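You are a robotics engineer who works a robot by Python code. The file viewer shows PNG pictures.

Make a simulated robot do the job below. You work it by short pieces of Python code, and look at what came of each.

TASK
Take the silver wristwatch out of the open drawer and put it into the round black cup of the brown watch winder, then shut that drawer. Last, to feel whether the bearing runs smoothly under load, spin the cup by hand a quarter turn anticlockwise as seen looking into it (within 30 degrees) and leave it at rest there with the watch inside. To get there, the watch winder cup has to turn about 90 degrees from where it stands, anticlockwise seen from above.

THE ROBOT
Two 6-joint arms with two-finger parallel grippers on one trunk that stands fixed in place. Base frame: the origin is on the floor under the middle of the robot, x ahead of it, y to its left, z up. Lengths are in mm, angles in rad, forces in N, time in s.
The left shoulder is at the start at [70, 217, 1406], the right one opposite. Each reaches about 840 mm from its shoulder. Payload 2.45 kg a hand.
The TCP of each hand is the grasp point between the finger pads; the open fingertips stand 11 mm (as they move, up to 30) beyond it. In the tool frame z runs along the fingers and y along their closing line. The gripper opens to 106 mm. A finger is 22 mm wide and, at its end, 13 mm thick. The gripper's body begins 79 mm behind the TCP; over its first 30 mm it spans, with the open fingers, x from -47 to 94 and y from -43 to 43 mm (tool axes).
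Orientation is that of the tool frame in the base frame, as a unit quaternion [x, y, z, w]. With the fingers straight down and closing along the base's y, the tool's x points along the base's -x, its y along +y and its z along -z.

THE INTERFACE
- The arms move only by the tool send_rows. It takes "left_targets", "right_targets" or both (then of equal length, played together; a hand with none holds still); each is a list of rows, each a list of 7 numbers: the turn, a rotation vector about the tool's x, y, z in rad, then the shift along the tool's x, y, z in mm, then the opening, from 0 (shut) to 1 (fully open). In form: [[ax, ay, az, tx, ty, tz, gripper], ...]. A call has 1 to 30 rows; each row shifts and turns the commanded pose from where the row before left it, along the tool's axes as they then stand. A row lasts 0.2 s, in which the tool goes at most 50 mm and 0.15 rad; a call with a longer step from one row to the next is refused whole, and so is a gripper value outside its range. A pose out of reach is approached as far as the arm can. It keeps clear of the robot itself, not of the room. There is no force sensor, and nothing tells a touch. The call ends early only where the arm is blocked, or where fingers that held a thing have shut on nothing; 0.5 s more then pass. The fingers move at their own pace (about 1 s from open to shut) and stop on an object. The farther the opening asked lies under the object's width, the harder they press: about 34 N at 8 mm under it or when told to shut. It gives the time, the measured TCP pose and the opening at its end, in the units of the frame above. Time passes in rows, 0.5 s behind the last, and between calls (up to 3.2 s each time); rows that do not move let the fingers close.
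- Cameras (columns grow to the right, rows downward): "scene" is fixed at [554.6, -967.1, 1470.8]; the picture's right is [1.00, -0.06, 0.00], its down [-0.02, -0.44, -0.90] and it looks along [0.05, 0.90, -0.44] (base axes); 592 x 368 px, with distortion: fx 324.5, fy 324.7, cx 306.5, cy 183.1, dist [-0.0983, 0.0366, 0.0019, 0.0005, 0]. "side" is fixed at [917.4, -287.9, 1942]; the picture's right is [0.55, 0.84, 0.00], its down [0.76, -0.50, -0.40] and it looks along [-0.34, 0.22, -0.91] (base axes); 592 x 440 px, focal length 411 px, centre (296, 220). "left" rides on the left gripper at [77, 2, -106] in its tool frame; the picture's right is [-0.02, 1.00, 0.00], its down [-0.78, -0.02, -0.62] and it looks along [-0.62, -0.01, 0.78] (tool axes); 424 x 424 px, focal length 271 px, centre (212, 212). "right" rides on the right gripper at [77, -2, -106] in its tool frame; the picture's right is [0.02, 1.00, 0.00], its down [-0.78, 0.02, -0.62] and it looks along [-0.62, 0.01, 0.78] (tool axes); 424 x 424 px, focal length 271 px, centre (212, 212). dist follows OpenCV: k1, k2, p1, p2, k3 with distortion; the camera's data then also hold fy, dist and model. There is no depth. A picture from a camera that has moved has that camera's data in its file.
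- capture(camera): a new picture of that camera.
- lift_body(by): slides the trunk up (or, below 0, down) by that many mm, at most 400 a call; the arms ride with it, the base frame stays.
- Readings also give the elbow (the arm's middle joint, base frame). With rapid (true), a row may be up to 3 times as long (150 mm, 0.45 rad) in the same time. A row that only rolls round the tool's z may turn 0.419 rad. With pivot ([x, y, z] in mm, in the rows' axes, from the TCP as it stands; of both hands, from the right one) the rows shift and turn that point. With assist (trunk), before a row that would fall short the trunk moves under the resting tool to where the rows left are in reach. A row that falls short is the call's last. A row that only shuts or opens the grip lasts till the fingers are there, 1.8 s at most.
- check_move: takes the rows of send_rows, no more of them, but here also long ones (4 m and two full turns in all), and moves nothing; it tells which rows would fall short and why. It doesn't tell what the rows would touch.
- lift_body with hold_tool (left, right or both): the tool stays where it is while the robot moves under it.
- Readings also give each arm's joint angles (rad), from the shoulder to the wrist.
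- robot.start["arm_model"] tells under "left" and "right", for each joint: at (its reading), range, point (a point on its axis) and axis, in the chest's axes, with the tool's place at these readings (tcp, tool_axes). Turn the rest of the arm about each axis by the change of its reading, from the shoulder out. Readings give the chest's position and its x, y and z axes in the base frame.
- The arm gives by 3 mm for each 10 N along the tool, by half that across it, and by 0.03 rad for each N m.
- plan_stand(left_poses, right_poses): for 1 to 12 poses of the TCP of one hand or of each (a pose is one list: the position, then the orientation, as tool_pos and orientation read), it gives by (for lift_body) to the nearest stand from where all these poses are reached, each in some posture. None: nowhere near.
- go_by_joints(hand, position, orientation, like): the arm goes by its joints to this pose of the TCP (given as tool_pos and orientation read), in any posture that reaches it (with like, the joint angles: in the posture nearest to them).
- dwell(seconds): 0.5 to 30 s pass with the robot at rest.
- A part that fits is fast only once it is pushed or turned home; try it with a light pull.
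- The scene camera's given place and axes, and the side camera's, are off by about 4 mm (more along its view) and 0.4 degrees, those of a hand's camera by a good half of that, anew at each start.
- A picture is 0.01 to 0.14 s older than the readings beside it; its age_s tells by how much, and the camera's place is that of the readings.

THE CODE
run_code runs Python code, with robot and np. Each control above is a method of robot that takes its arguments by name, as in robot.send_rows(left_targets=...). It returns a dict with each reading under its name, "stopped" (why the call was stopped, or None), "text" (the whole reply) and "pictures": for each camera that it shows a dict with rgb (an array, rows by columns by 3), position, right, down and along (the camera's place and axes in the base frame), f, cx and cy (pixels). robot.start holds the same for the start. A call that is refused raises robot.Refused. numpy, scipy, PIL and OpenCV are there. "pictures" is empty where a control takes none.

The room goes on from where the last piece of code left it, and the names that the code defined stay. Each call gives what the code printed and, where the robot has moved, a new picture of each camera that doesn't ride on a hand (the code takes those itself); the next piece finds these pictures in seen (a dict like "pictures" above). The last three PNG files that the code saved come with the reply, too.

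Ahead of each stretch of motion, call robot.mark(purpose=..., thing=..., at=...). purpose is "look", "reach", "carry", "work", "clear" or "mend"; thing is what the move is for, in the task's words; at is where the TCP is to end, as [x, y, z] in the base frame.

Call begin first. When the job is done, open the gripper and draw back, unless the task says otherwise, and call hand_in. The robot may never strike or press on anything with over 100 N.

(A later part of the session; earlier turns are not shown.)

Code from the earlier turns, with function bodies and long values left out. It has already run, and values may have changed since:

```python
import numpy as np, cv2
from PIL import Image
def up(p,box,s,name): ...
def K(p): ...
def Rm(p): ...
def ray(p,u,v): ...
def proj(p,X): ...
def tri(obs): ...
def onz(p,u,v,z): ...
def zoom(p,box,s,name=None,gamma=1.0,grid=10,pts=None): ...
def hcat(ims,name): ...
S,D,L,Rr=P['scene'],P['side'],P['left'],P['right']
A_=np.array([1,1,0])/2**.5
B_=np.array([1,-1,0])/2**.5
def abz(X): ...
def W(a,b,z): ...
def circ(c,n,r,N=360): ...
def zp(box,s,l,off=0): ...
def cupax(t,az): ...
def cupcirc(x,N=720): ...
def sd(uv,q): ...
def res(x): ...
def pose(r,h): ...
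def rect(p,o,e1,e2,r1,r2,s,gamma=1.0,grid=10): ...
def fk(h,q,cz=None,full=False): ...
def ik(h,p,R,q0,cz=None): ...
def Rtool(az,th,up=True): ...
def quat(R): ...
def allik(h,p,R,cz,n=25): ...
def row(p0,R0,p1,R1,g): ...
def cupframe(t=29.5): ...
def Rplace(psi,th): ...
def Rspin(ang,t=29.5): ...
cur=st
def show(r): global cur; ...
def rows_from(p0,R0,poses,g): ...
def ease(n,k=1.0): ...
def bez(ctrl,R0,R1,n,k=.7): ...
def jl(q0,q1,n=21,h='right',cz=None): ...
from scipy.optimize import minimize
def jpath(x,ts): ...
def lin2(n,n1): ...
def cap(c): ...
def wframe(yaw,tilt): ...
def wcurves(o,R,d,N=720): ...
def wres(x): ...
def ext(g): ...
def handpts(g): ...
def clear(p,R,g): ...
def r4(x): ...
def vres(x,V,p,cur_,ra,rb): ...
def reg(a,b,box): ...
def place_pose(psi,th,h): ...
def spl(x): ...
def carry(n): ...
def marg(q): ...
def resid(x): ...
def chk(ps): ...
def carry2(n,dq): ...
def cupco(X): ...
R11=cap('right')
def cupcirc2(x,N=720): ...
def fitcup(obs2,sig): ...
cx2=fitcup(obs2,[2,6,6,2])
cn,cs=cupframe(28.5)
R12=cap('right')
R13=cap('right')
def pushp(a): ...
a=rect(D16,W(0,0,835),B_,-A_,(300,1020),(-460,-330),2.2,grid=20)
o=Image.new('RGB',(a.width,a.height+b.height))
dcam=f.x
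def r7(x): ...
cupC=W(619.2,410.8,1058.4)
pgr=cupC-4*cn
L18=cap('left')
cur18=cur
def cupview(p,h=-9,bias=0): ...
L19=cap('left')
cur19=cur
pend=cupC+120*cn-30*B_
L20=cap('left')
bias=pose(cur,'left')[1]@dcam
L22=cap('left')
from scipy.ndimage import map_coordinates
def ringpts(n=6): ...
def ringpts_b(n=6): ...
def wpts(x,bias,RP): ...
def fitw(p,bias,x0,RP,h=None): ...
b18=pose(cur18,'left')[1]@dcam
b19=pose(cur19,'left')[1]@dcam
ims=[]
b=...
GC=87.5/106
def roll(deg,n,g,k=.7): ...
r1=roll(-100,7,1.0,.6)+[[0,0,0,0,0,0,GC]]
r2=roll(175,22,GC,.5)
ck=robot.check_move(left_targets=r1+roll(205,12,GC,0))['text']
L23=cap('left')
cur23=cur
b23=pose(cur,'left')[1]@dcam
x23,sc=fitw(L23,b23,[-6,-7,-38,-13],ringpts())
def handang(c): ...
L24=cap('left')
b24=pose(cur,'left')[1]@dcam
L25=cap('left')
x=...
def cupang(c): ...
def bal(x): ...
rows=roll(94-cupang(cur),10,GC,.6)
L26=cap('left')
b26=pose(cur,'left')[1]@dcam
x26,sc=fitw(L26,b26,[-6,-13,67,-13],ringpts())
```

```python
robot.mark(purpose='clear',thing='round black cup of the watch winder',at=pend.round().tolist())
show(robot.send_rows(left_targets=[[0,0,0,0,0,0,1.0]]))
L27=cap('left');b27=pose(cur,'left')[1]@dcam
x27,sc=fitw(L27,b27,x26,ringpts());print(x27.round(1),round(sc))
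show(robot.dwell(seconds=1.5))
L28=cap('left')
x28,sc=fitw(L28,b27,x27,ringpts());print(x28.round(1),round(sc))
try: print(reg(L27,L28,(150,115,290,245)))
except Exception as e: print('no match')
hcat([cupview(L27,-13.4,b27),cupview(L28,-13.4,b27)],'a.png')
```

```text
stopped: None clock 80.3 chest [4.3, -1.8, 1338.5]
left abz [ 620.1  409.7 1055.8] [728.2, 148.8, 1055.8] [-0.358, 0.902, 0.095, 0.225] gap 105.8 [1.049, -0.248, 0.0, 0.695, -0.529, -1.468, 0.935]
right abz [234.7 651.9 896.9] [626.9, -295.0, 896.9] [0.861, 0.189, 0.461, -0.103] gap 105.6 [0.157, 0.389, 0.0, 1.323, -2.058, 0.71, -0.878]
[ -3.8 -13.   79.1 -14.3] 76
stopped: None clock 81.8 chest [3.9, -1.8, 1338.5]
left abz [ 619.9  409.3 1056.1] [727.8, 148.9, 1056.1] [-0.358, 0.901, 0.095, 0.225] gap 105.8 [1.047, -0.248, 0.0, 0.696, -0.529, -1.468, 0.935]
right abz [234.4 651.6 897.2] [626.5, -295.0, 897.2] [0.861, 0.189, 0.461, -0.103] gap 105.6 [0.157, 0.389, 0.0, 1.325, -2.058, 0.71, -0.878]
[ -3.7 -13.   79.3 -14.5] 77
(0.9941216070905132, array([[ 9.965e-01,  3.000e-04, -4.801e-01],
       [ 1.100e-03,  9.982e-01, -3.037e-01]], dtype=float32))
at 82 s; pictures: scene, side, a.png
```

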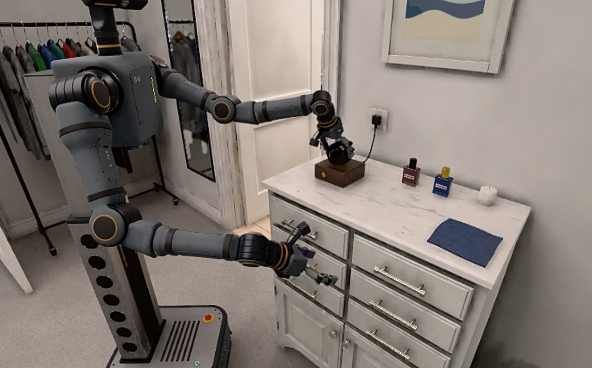

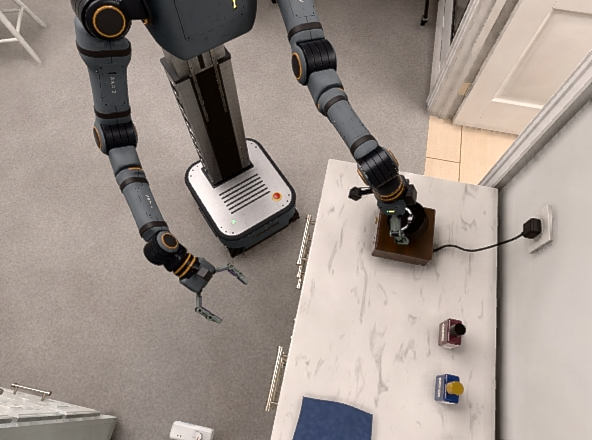

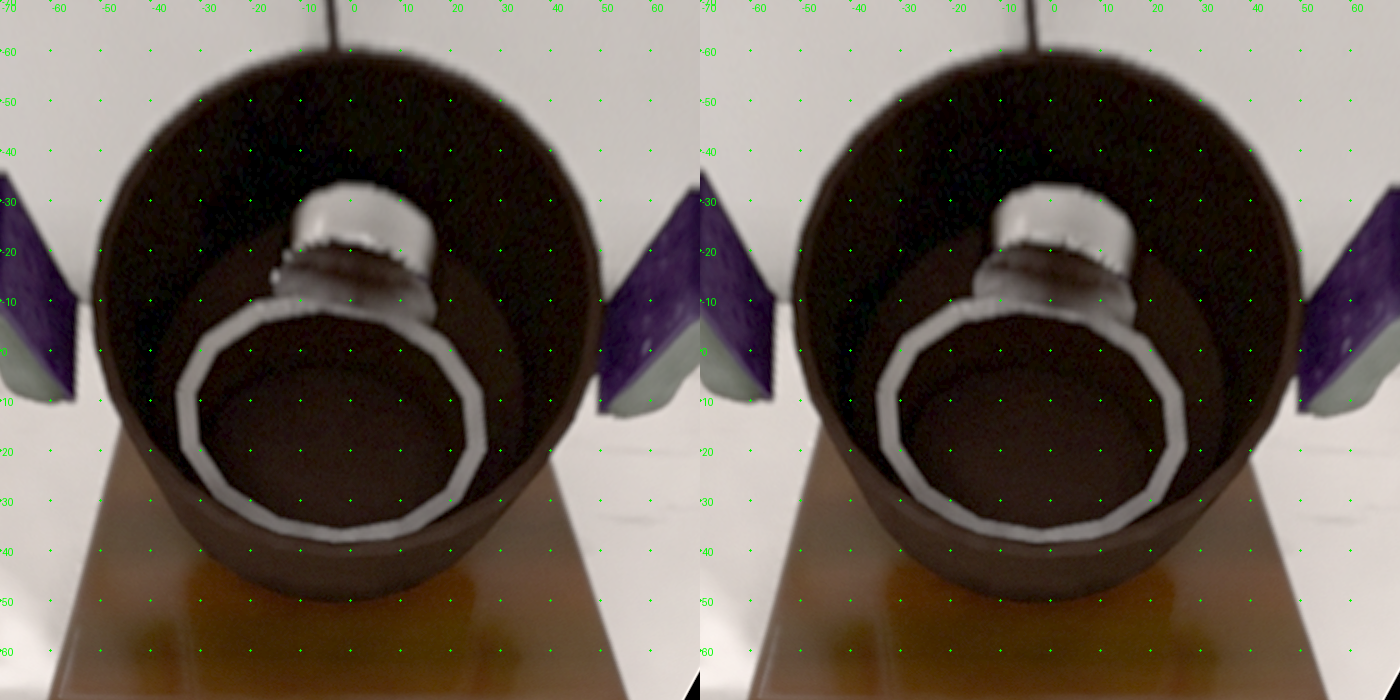

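```python
def rimphase(p,c,a0,a1,Ns=(24,28,32,36,40,48)):
    g=cv2.cvtColor(p['rgb'],cv2.COLOR_RGB2GRAY).astype(np.float32)
    an=np.radians(np.arange(a0,a1,.25));rr=np.arange(42,51,.1);rad=[]
    for a in an:
        uv=proj(p,c+rr[:,None]*(np.cos(a)*B_+np.sin(a)*cs));v=map_coordinates(g,[uv[:,1],uv[:,0]],order=1)
        th=(v[:10].mean()+np.median(v[-10:]))/2+10;i=np.argmax(v>th)
        rad.append(np.nan if i==0 or v[-10:].mean()<120 else rr[i-1]+.1*(th-v[i-1])/(v[i]-v[i-1]))
    rad=np.array(rad);ok=np.isfinite(rad);an,rad=an[ok],rad[ok]
    for _ in range(3):
        d=rad-np.polyval(np.polyfit(an,rad,4),an);ok=np.abs(d)<max(.35,2.5*d.std());an,rad,d=an[ok],rad[ok],d[ok]
    return {N:(round(2*abs((d*np.exp(1j*N*an)).mean()),3),round(np.degrees(np.angle((d*np.exp(1j*N*an)).mean()))/N%(360/N),1)) for N in Ns}
cR=cx2[:3]+cx2[18:21]
for nm,p,c,a0,a1 in [('above',R11,cR,45,100),('before release',R12,cR,62,165),('after release',R13,cR,58,165),('first grip',L18,cupC+b18,-42,60),('turned',L19,cupC+b19,30,150),('rest',L22,cupC+bias,25,155),('regrip',L23,cupC+b23,-42,50),('over',L25,cupC+b24,105,215),('back',L26,cupC+b26,30,150),('final',L28,cupC+b27,25,155)]:
    print(nm,{k:(float(a),float(b)) for k,(a,b) in rimphase(p,c,a0,a1).items()})
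```

```text
above {24: (0.052, 2.3), 28: (0.06, 0.4), 32: (0.032, 10.7), 36: (0.031, 10.0), 40: (0.01, 6.2), 48: (0.047, 0.4)}
before release {24: (0.022, 8.9), 28: (0.081, 1.0), 32: (0.063, 7.0), 36: (0.03, 4.3), 40: (0.029, 2.5), 48: (0.053, 5.8)}
after release {24: (0.025, 8.1), 28: (0.095, 12.3), 32: (0.037, 5.3), 36: (0.054, 3.7), 40: (0.013, 0.2), 48: (0.016, 4.9)}
first grip {24: (0.052, 11.1), 28: (0.065, 10.4), 32: (0.04, 0.6), 36: (0.017, 3.2), 40: (0.024, 6.7), 48: (0.015, 5.5)}
turned {24: (0.035, 3.4), 28: (0.098, 10.8), 32: (0.038, 1.9), 36: (0.014, 9.0), 40: (0.019, 0.8), 48: (0.014, 5.6)}
rest {24: (0.018, 0.8), 28: (0.091, 6.1), 32: (0.032, 10.8), 36: (0.024, 3.9), 40: (0.025, 0.9), 48: (0.014, 1.4)}
regrip {24: (0.024, 8.0), 28: (0.075, 6.6), 32: (0.027, 8.0), 36: (0.016, 9.1), 40: (0.01, 2.3), 48: (0.012, 4.6)}
over {24: (0.017, 6.2), 28: (0.099, 11.1), 32: (0.028, 7.3), 36: (0.025, 4.6), 40: (0.007, 8.0), 48: (0.029, 0.1)}
back {24: (0.046, 7.7), 28: (0.097, 0.4), 32: (0.037, 5.5), 36: (0.016, 6.4), 40: (0.016, 4.7), 48: (0.007, 4.6)}
final {24: (0.023, 6.8), 28: (0.08, 11.3), 32: (0.03, 4.5), 36: (0.007, 4.2), 40: (0.005, 7.8), 48: (0.01, 0.3)}
at 82 s; pictures: none, as the robot has not moved
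```

```python
p0,R0=pose(cur,'left');pend=p0+135*cn-35*B_
rows=rows_from(p0,R0,bez([p0,p0+50*cn+2*B_,p0+95*cn,pend],R0,R0,7,.7),1.0)
ck=robot.check_move(left_targets=rows)['text'];print(ck);assert 'every' in ck
robot.mark(purpose='clear',thing='round black cup of the watch winder',at=pend.round().tolist())
show(robot.send_rows(left_targets=rows))
L29=cap('left');b29=pose(cur,'left')[1]@dcam
x29,sc=fitw(L29,b29,x28,ringpts());print(x29.round(1),round(sc))
S29=cap('scene');D29=cap('side');R29=cap('right')
hcat([zoom(L29,(0,0,424,424),1.7,grid=0,gamma=.7),cupview(L29,-13.4,b29)],'a.png')
hcat([zoom(S,(250,90,550,368),2.8,grid=0),zoom(S29,(250,90,550,368),2.8,grid=0)],'b.png')
a=rect(D29,W(0,0,835),B_,-A_,(300,1020),(-460,-330),2.2,grid=20)
hcat([zoom(S,(305,130,375,195),8,gamma=.6),zoom(S29,(305,130,375,195),8,gamma=.6),zoom(R29,(0,0,424,424),1.1,grid=0)],'c.png')
b=Image.open('c.png');o=Image.new('RGB',(max(a.width,b.width),a.height+b.height));o.paste(a,(0,0));o.paste(b,(0,a.height));o.save('c.png')
```

```text
left hand would fall short: row 5, 6, 7 (row 5: the arm would meet the robot's body; short by 9.0 mm and 0.0 rad; no clear posture reaches the last pose from here; it does with the tool turned by [-0.244, 0.017, -0.087] rad about the base axes; with assist the robot looks for a place from which the rows are in reach)
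Traceback (most recent call last):
  File "code62", line 4, in <module>
    ck=robot.check_move(left_targets=rows)['text'];print(ck);assert 'every' in ck
                                                                    ^^^^^^^^^^^^^
AssertionError
at 82 s; pictures: scene, side
```

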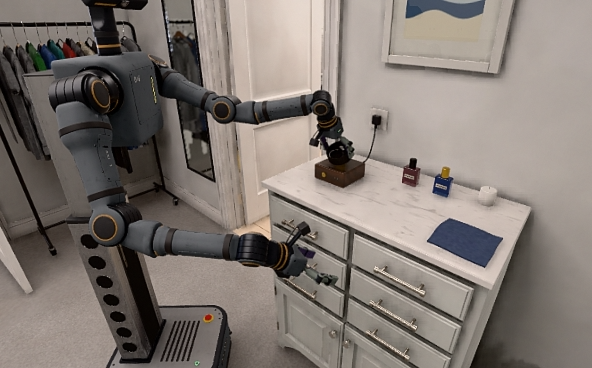

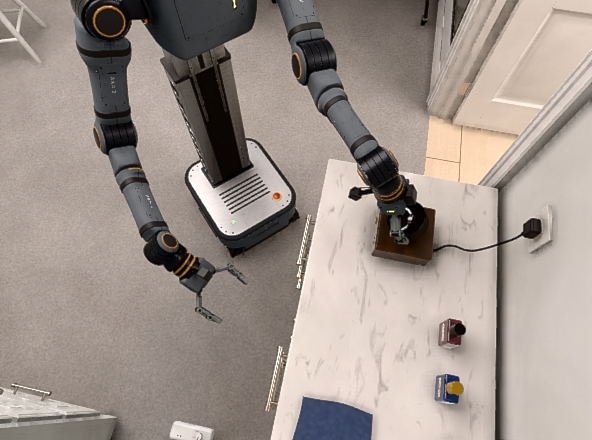

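```python
p0,R0=pose(cur,'left');pm=p0+34*cn+1*B_;pend=pm+W(-25,-80,100)
ps=bez([p0,pm],R0,R0,3,0)+bez([pm,pm+40*cn,pend],R0,R0,5,.3)
rows=rows_from(p0,R0,ps,1.0)
ck=robot.check_move(left_targets=rows)['text'];print(ck);assert 'every' in ck
robot.mark(purpose='clear',thing='round black cup of the watch winder',at=pend.round().tolist())
show(robot.send_rows(left_targets=rows))
L29=cap('left');b29=pose(cur,'left')[1]@dcam
x29,sc=fitw(L29,b29,x28,ringpts());print(x29.round(1),round(sc))
S29=cap('scene');D29=cap('side');R29=cap('right')
hcat([zoom(L29,(0,0,424,424),1.7,grid=0,gamma=.7),cupview(L29,-13.4,b29)],'a.png')
hcat([zoom(S,(250,90,550,368),2.8,grid=0),zoom(S29,(250,90,550,368),2.8,grid=0)],'b.png')
a=rect(D29,W(0,0,835),B_,-A_,(300,1020),(-460,-330),2.2,grid=20)
hcat([zoom(S,(305,130,375,195),8,gamma=.6),zoom(S29,(305,130,375,195),8,gamma=.6),zoom(R29,(0,0,424,424),1.1,grid=0)],'c.png')
b=Image.open('c.png');o=Image.new('RGB',(max(a.width,b.width),a.height+b.height));o.paste(a,(0,0));o.paste(b,(0,a.height));o.save('c.png')
```

```text
every row is in reach
stopped: None clock 84.8 chest [5.0, -1.7, 1336.4]
left abz [ 578.4  331.6 1184.8] [643.5, 174.5, 1184.8] [-0.358, 0.902, 0.095, 0.225] gap 105.8 [0.89, -0.302, 0.0, 1.414, -0.644, -1.937, 0.613]
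right abz [234.5 651.7 897.2] [626.6, -295.0, 897.2] [0.861, 0.189, 0.461, -0.103] gap 105.6 [0.157, 0.389, 0.0, 1.323, -2.058, 0.71, -0.878]
[ -3.1 -13.6  78.5 -11.8] 93
at 85 s; pictures: scene, side, a.png, b.png, c.png
```

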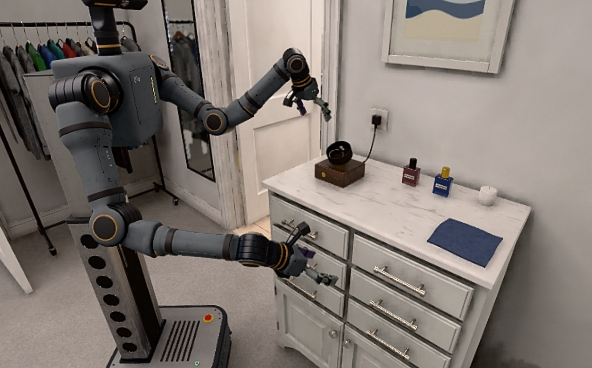

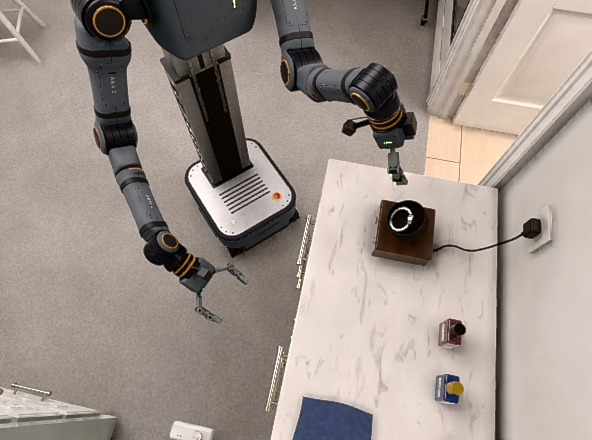

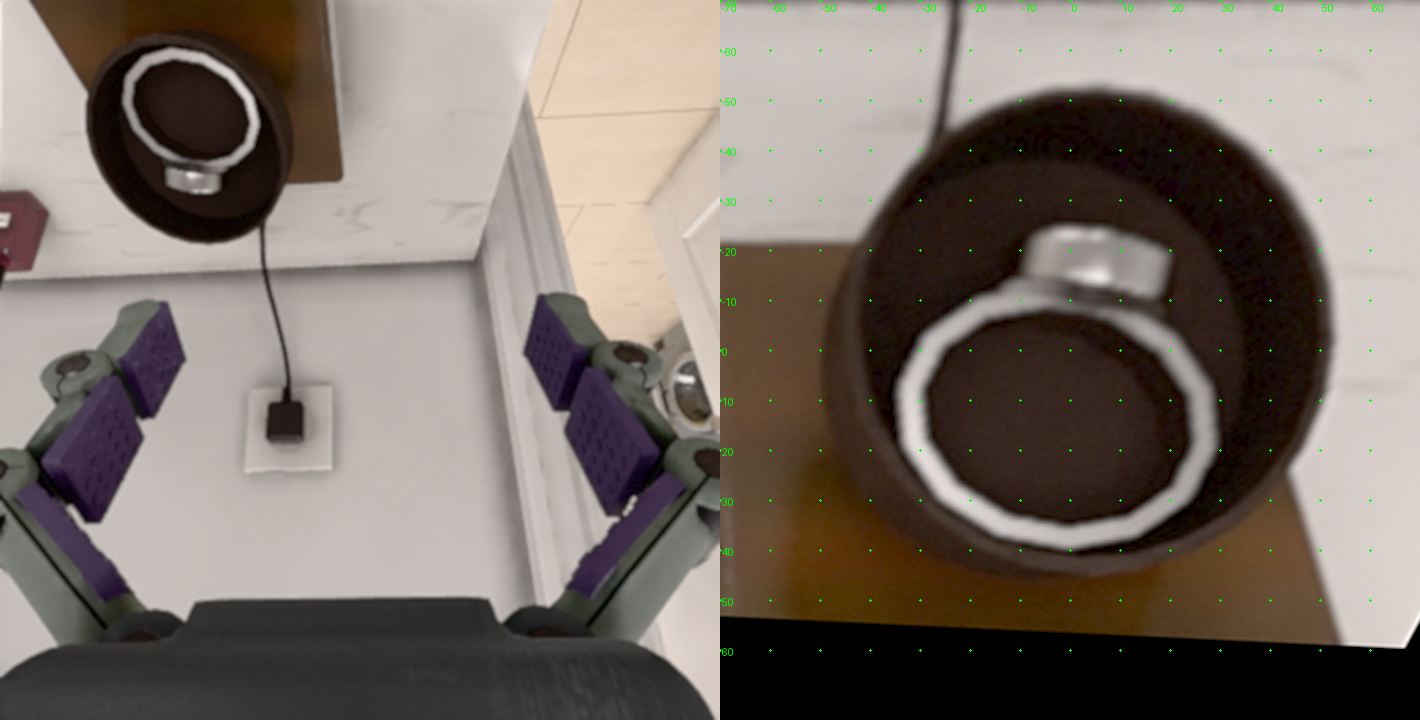

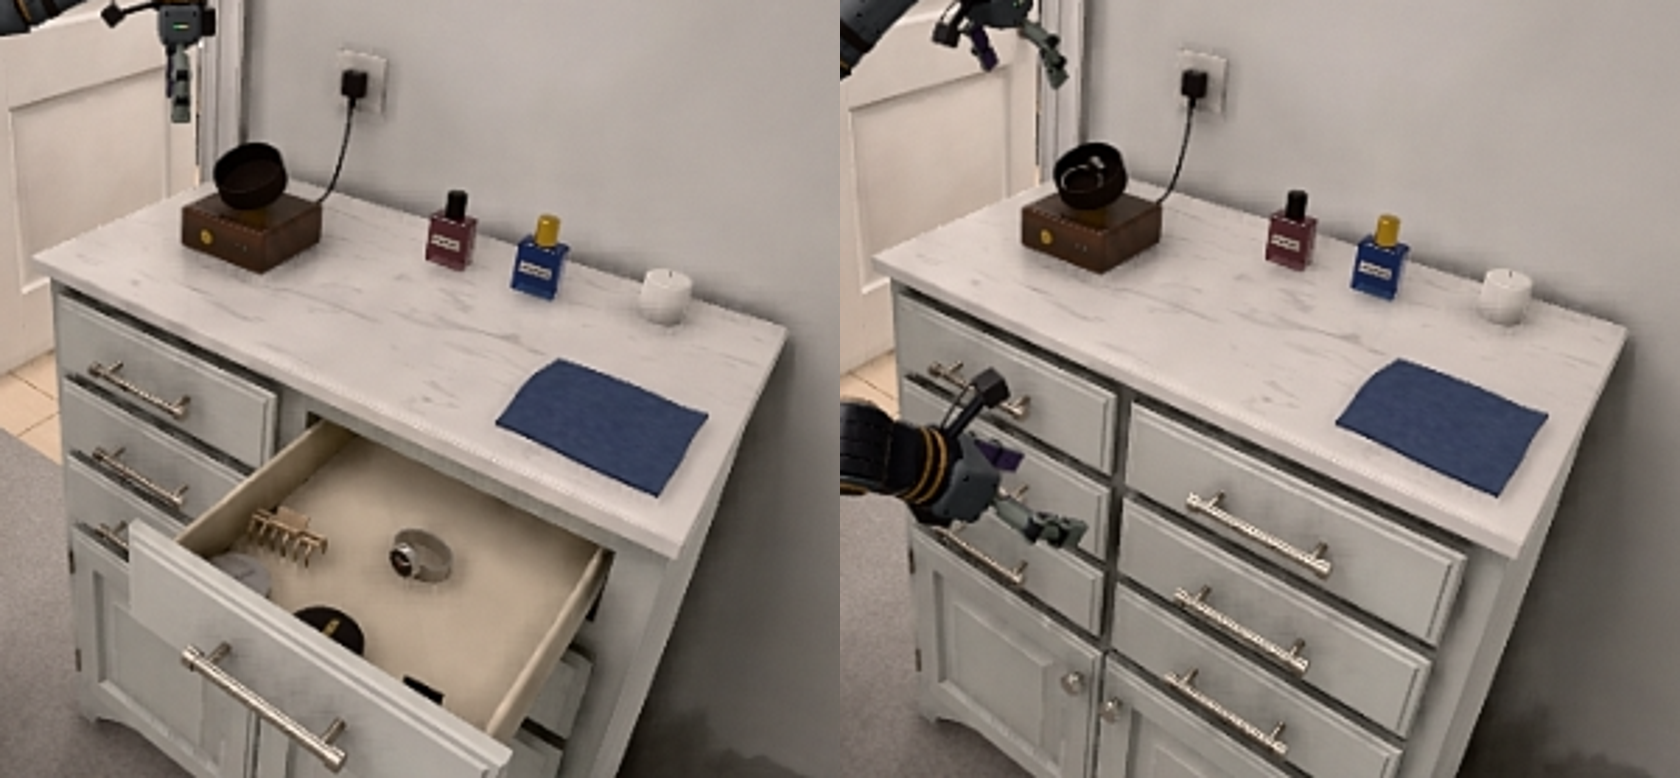

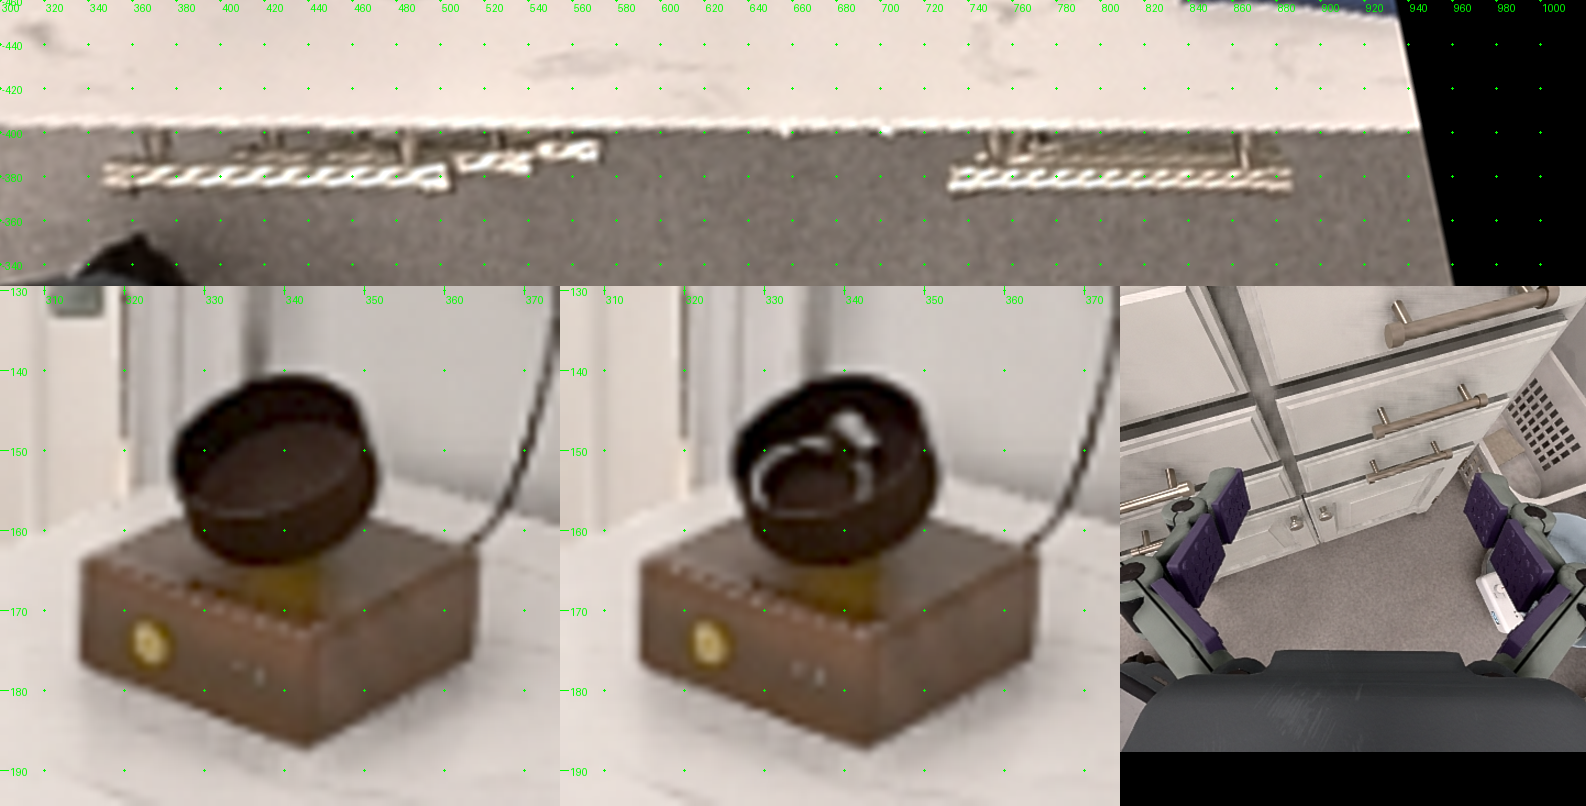

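Request:
hand_in()

```text
Handed in.
```

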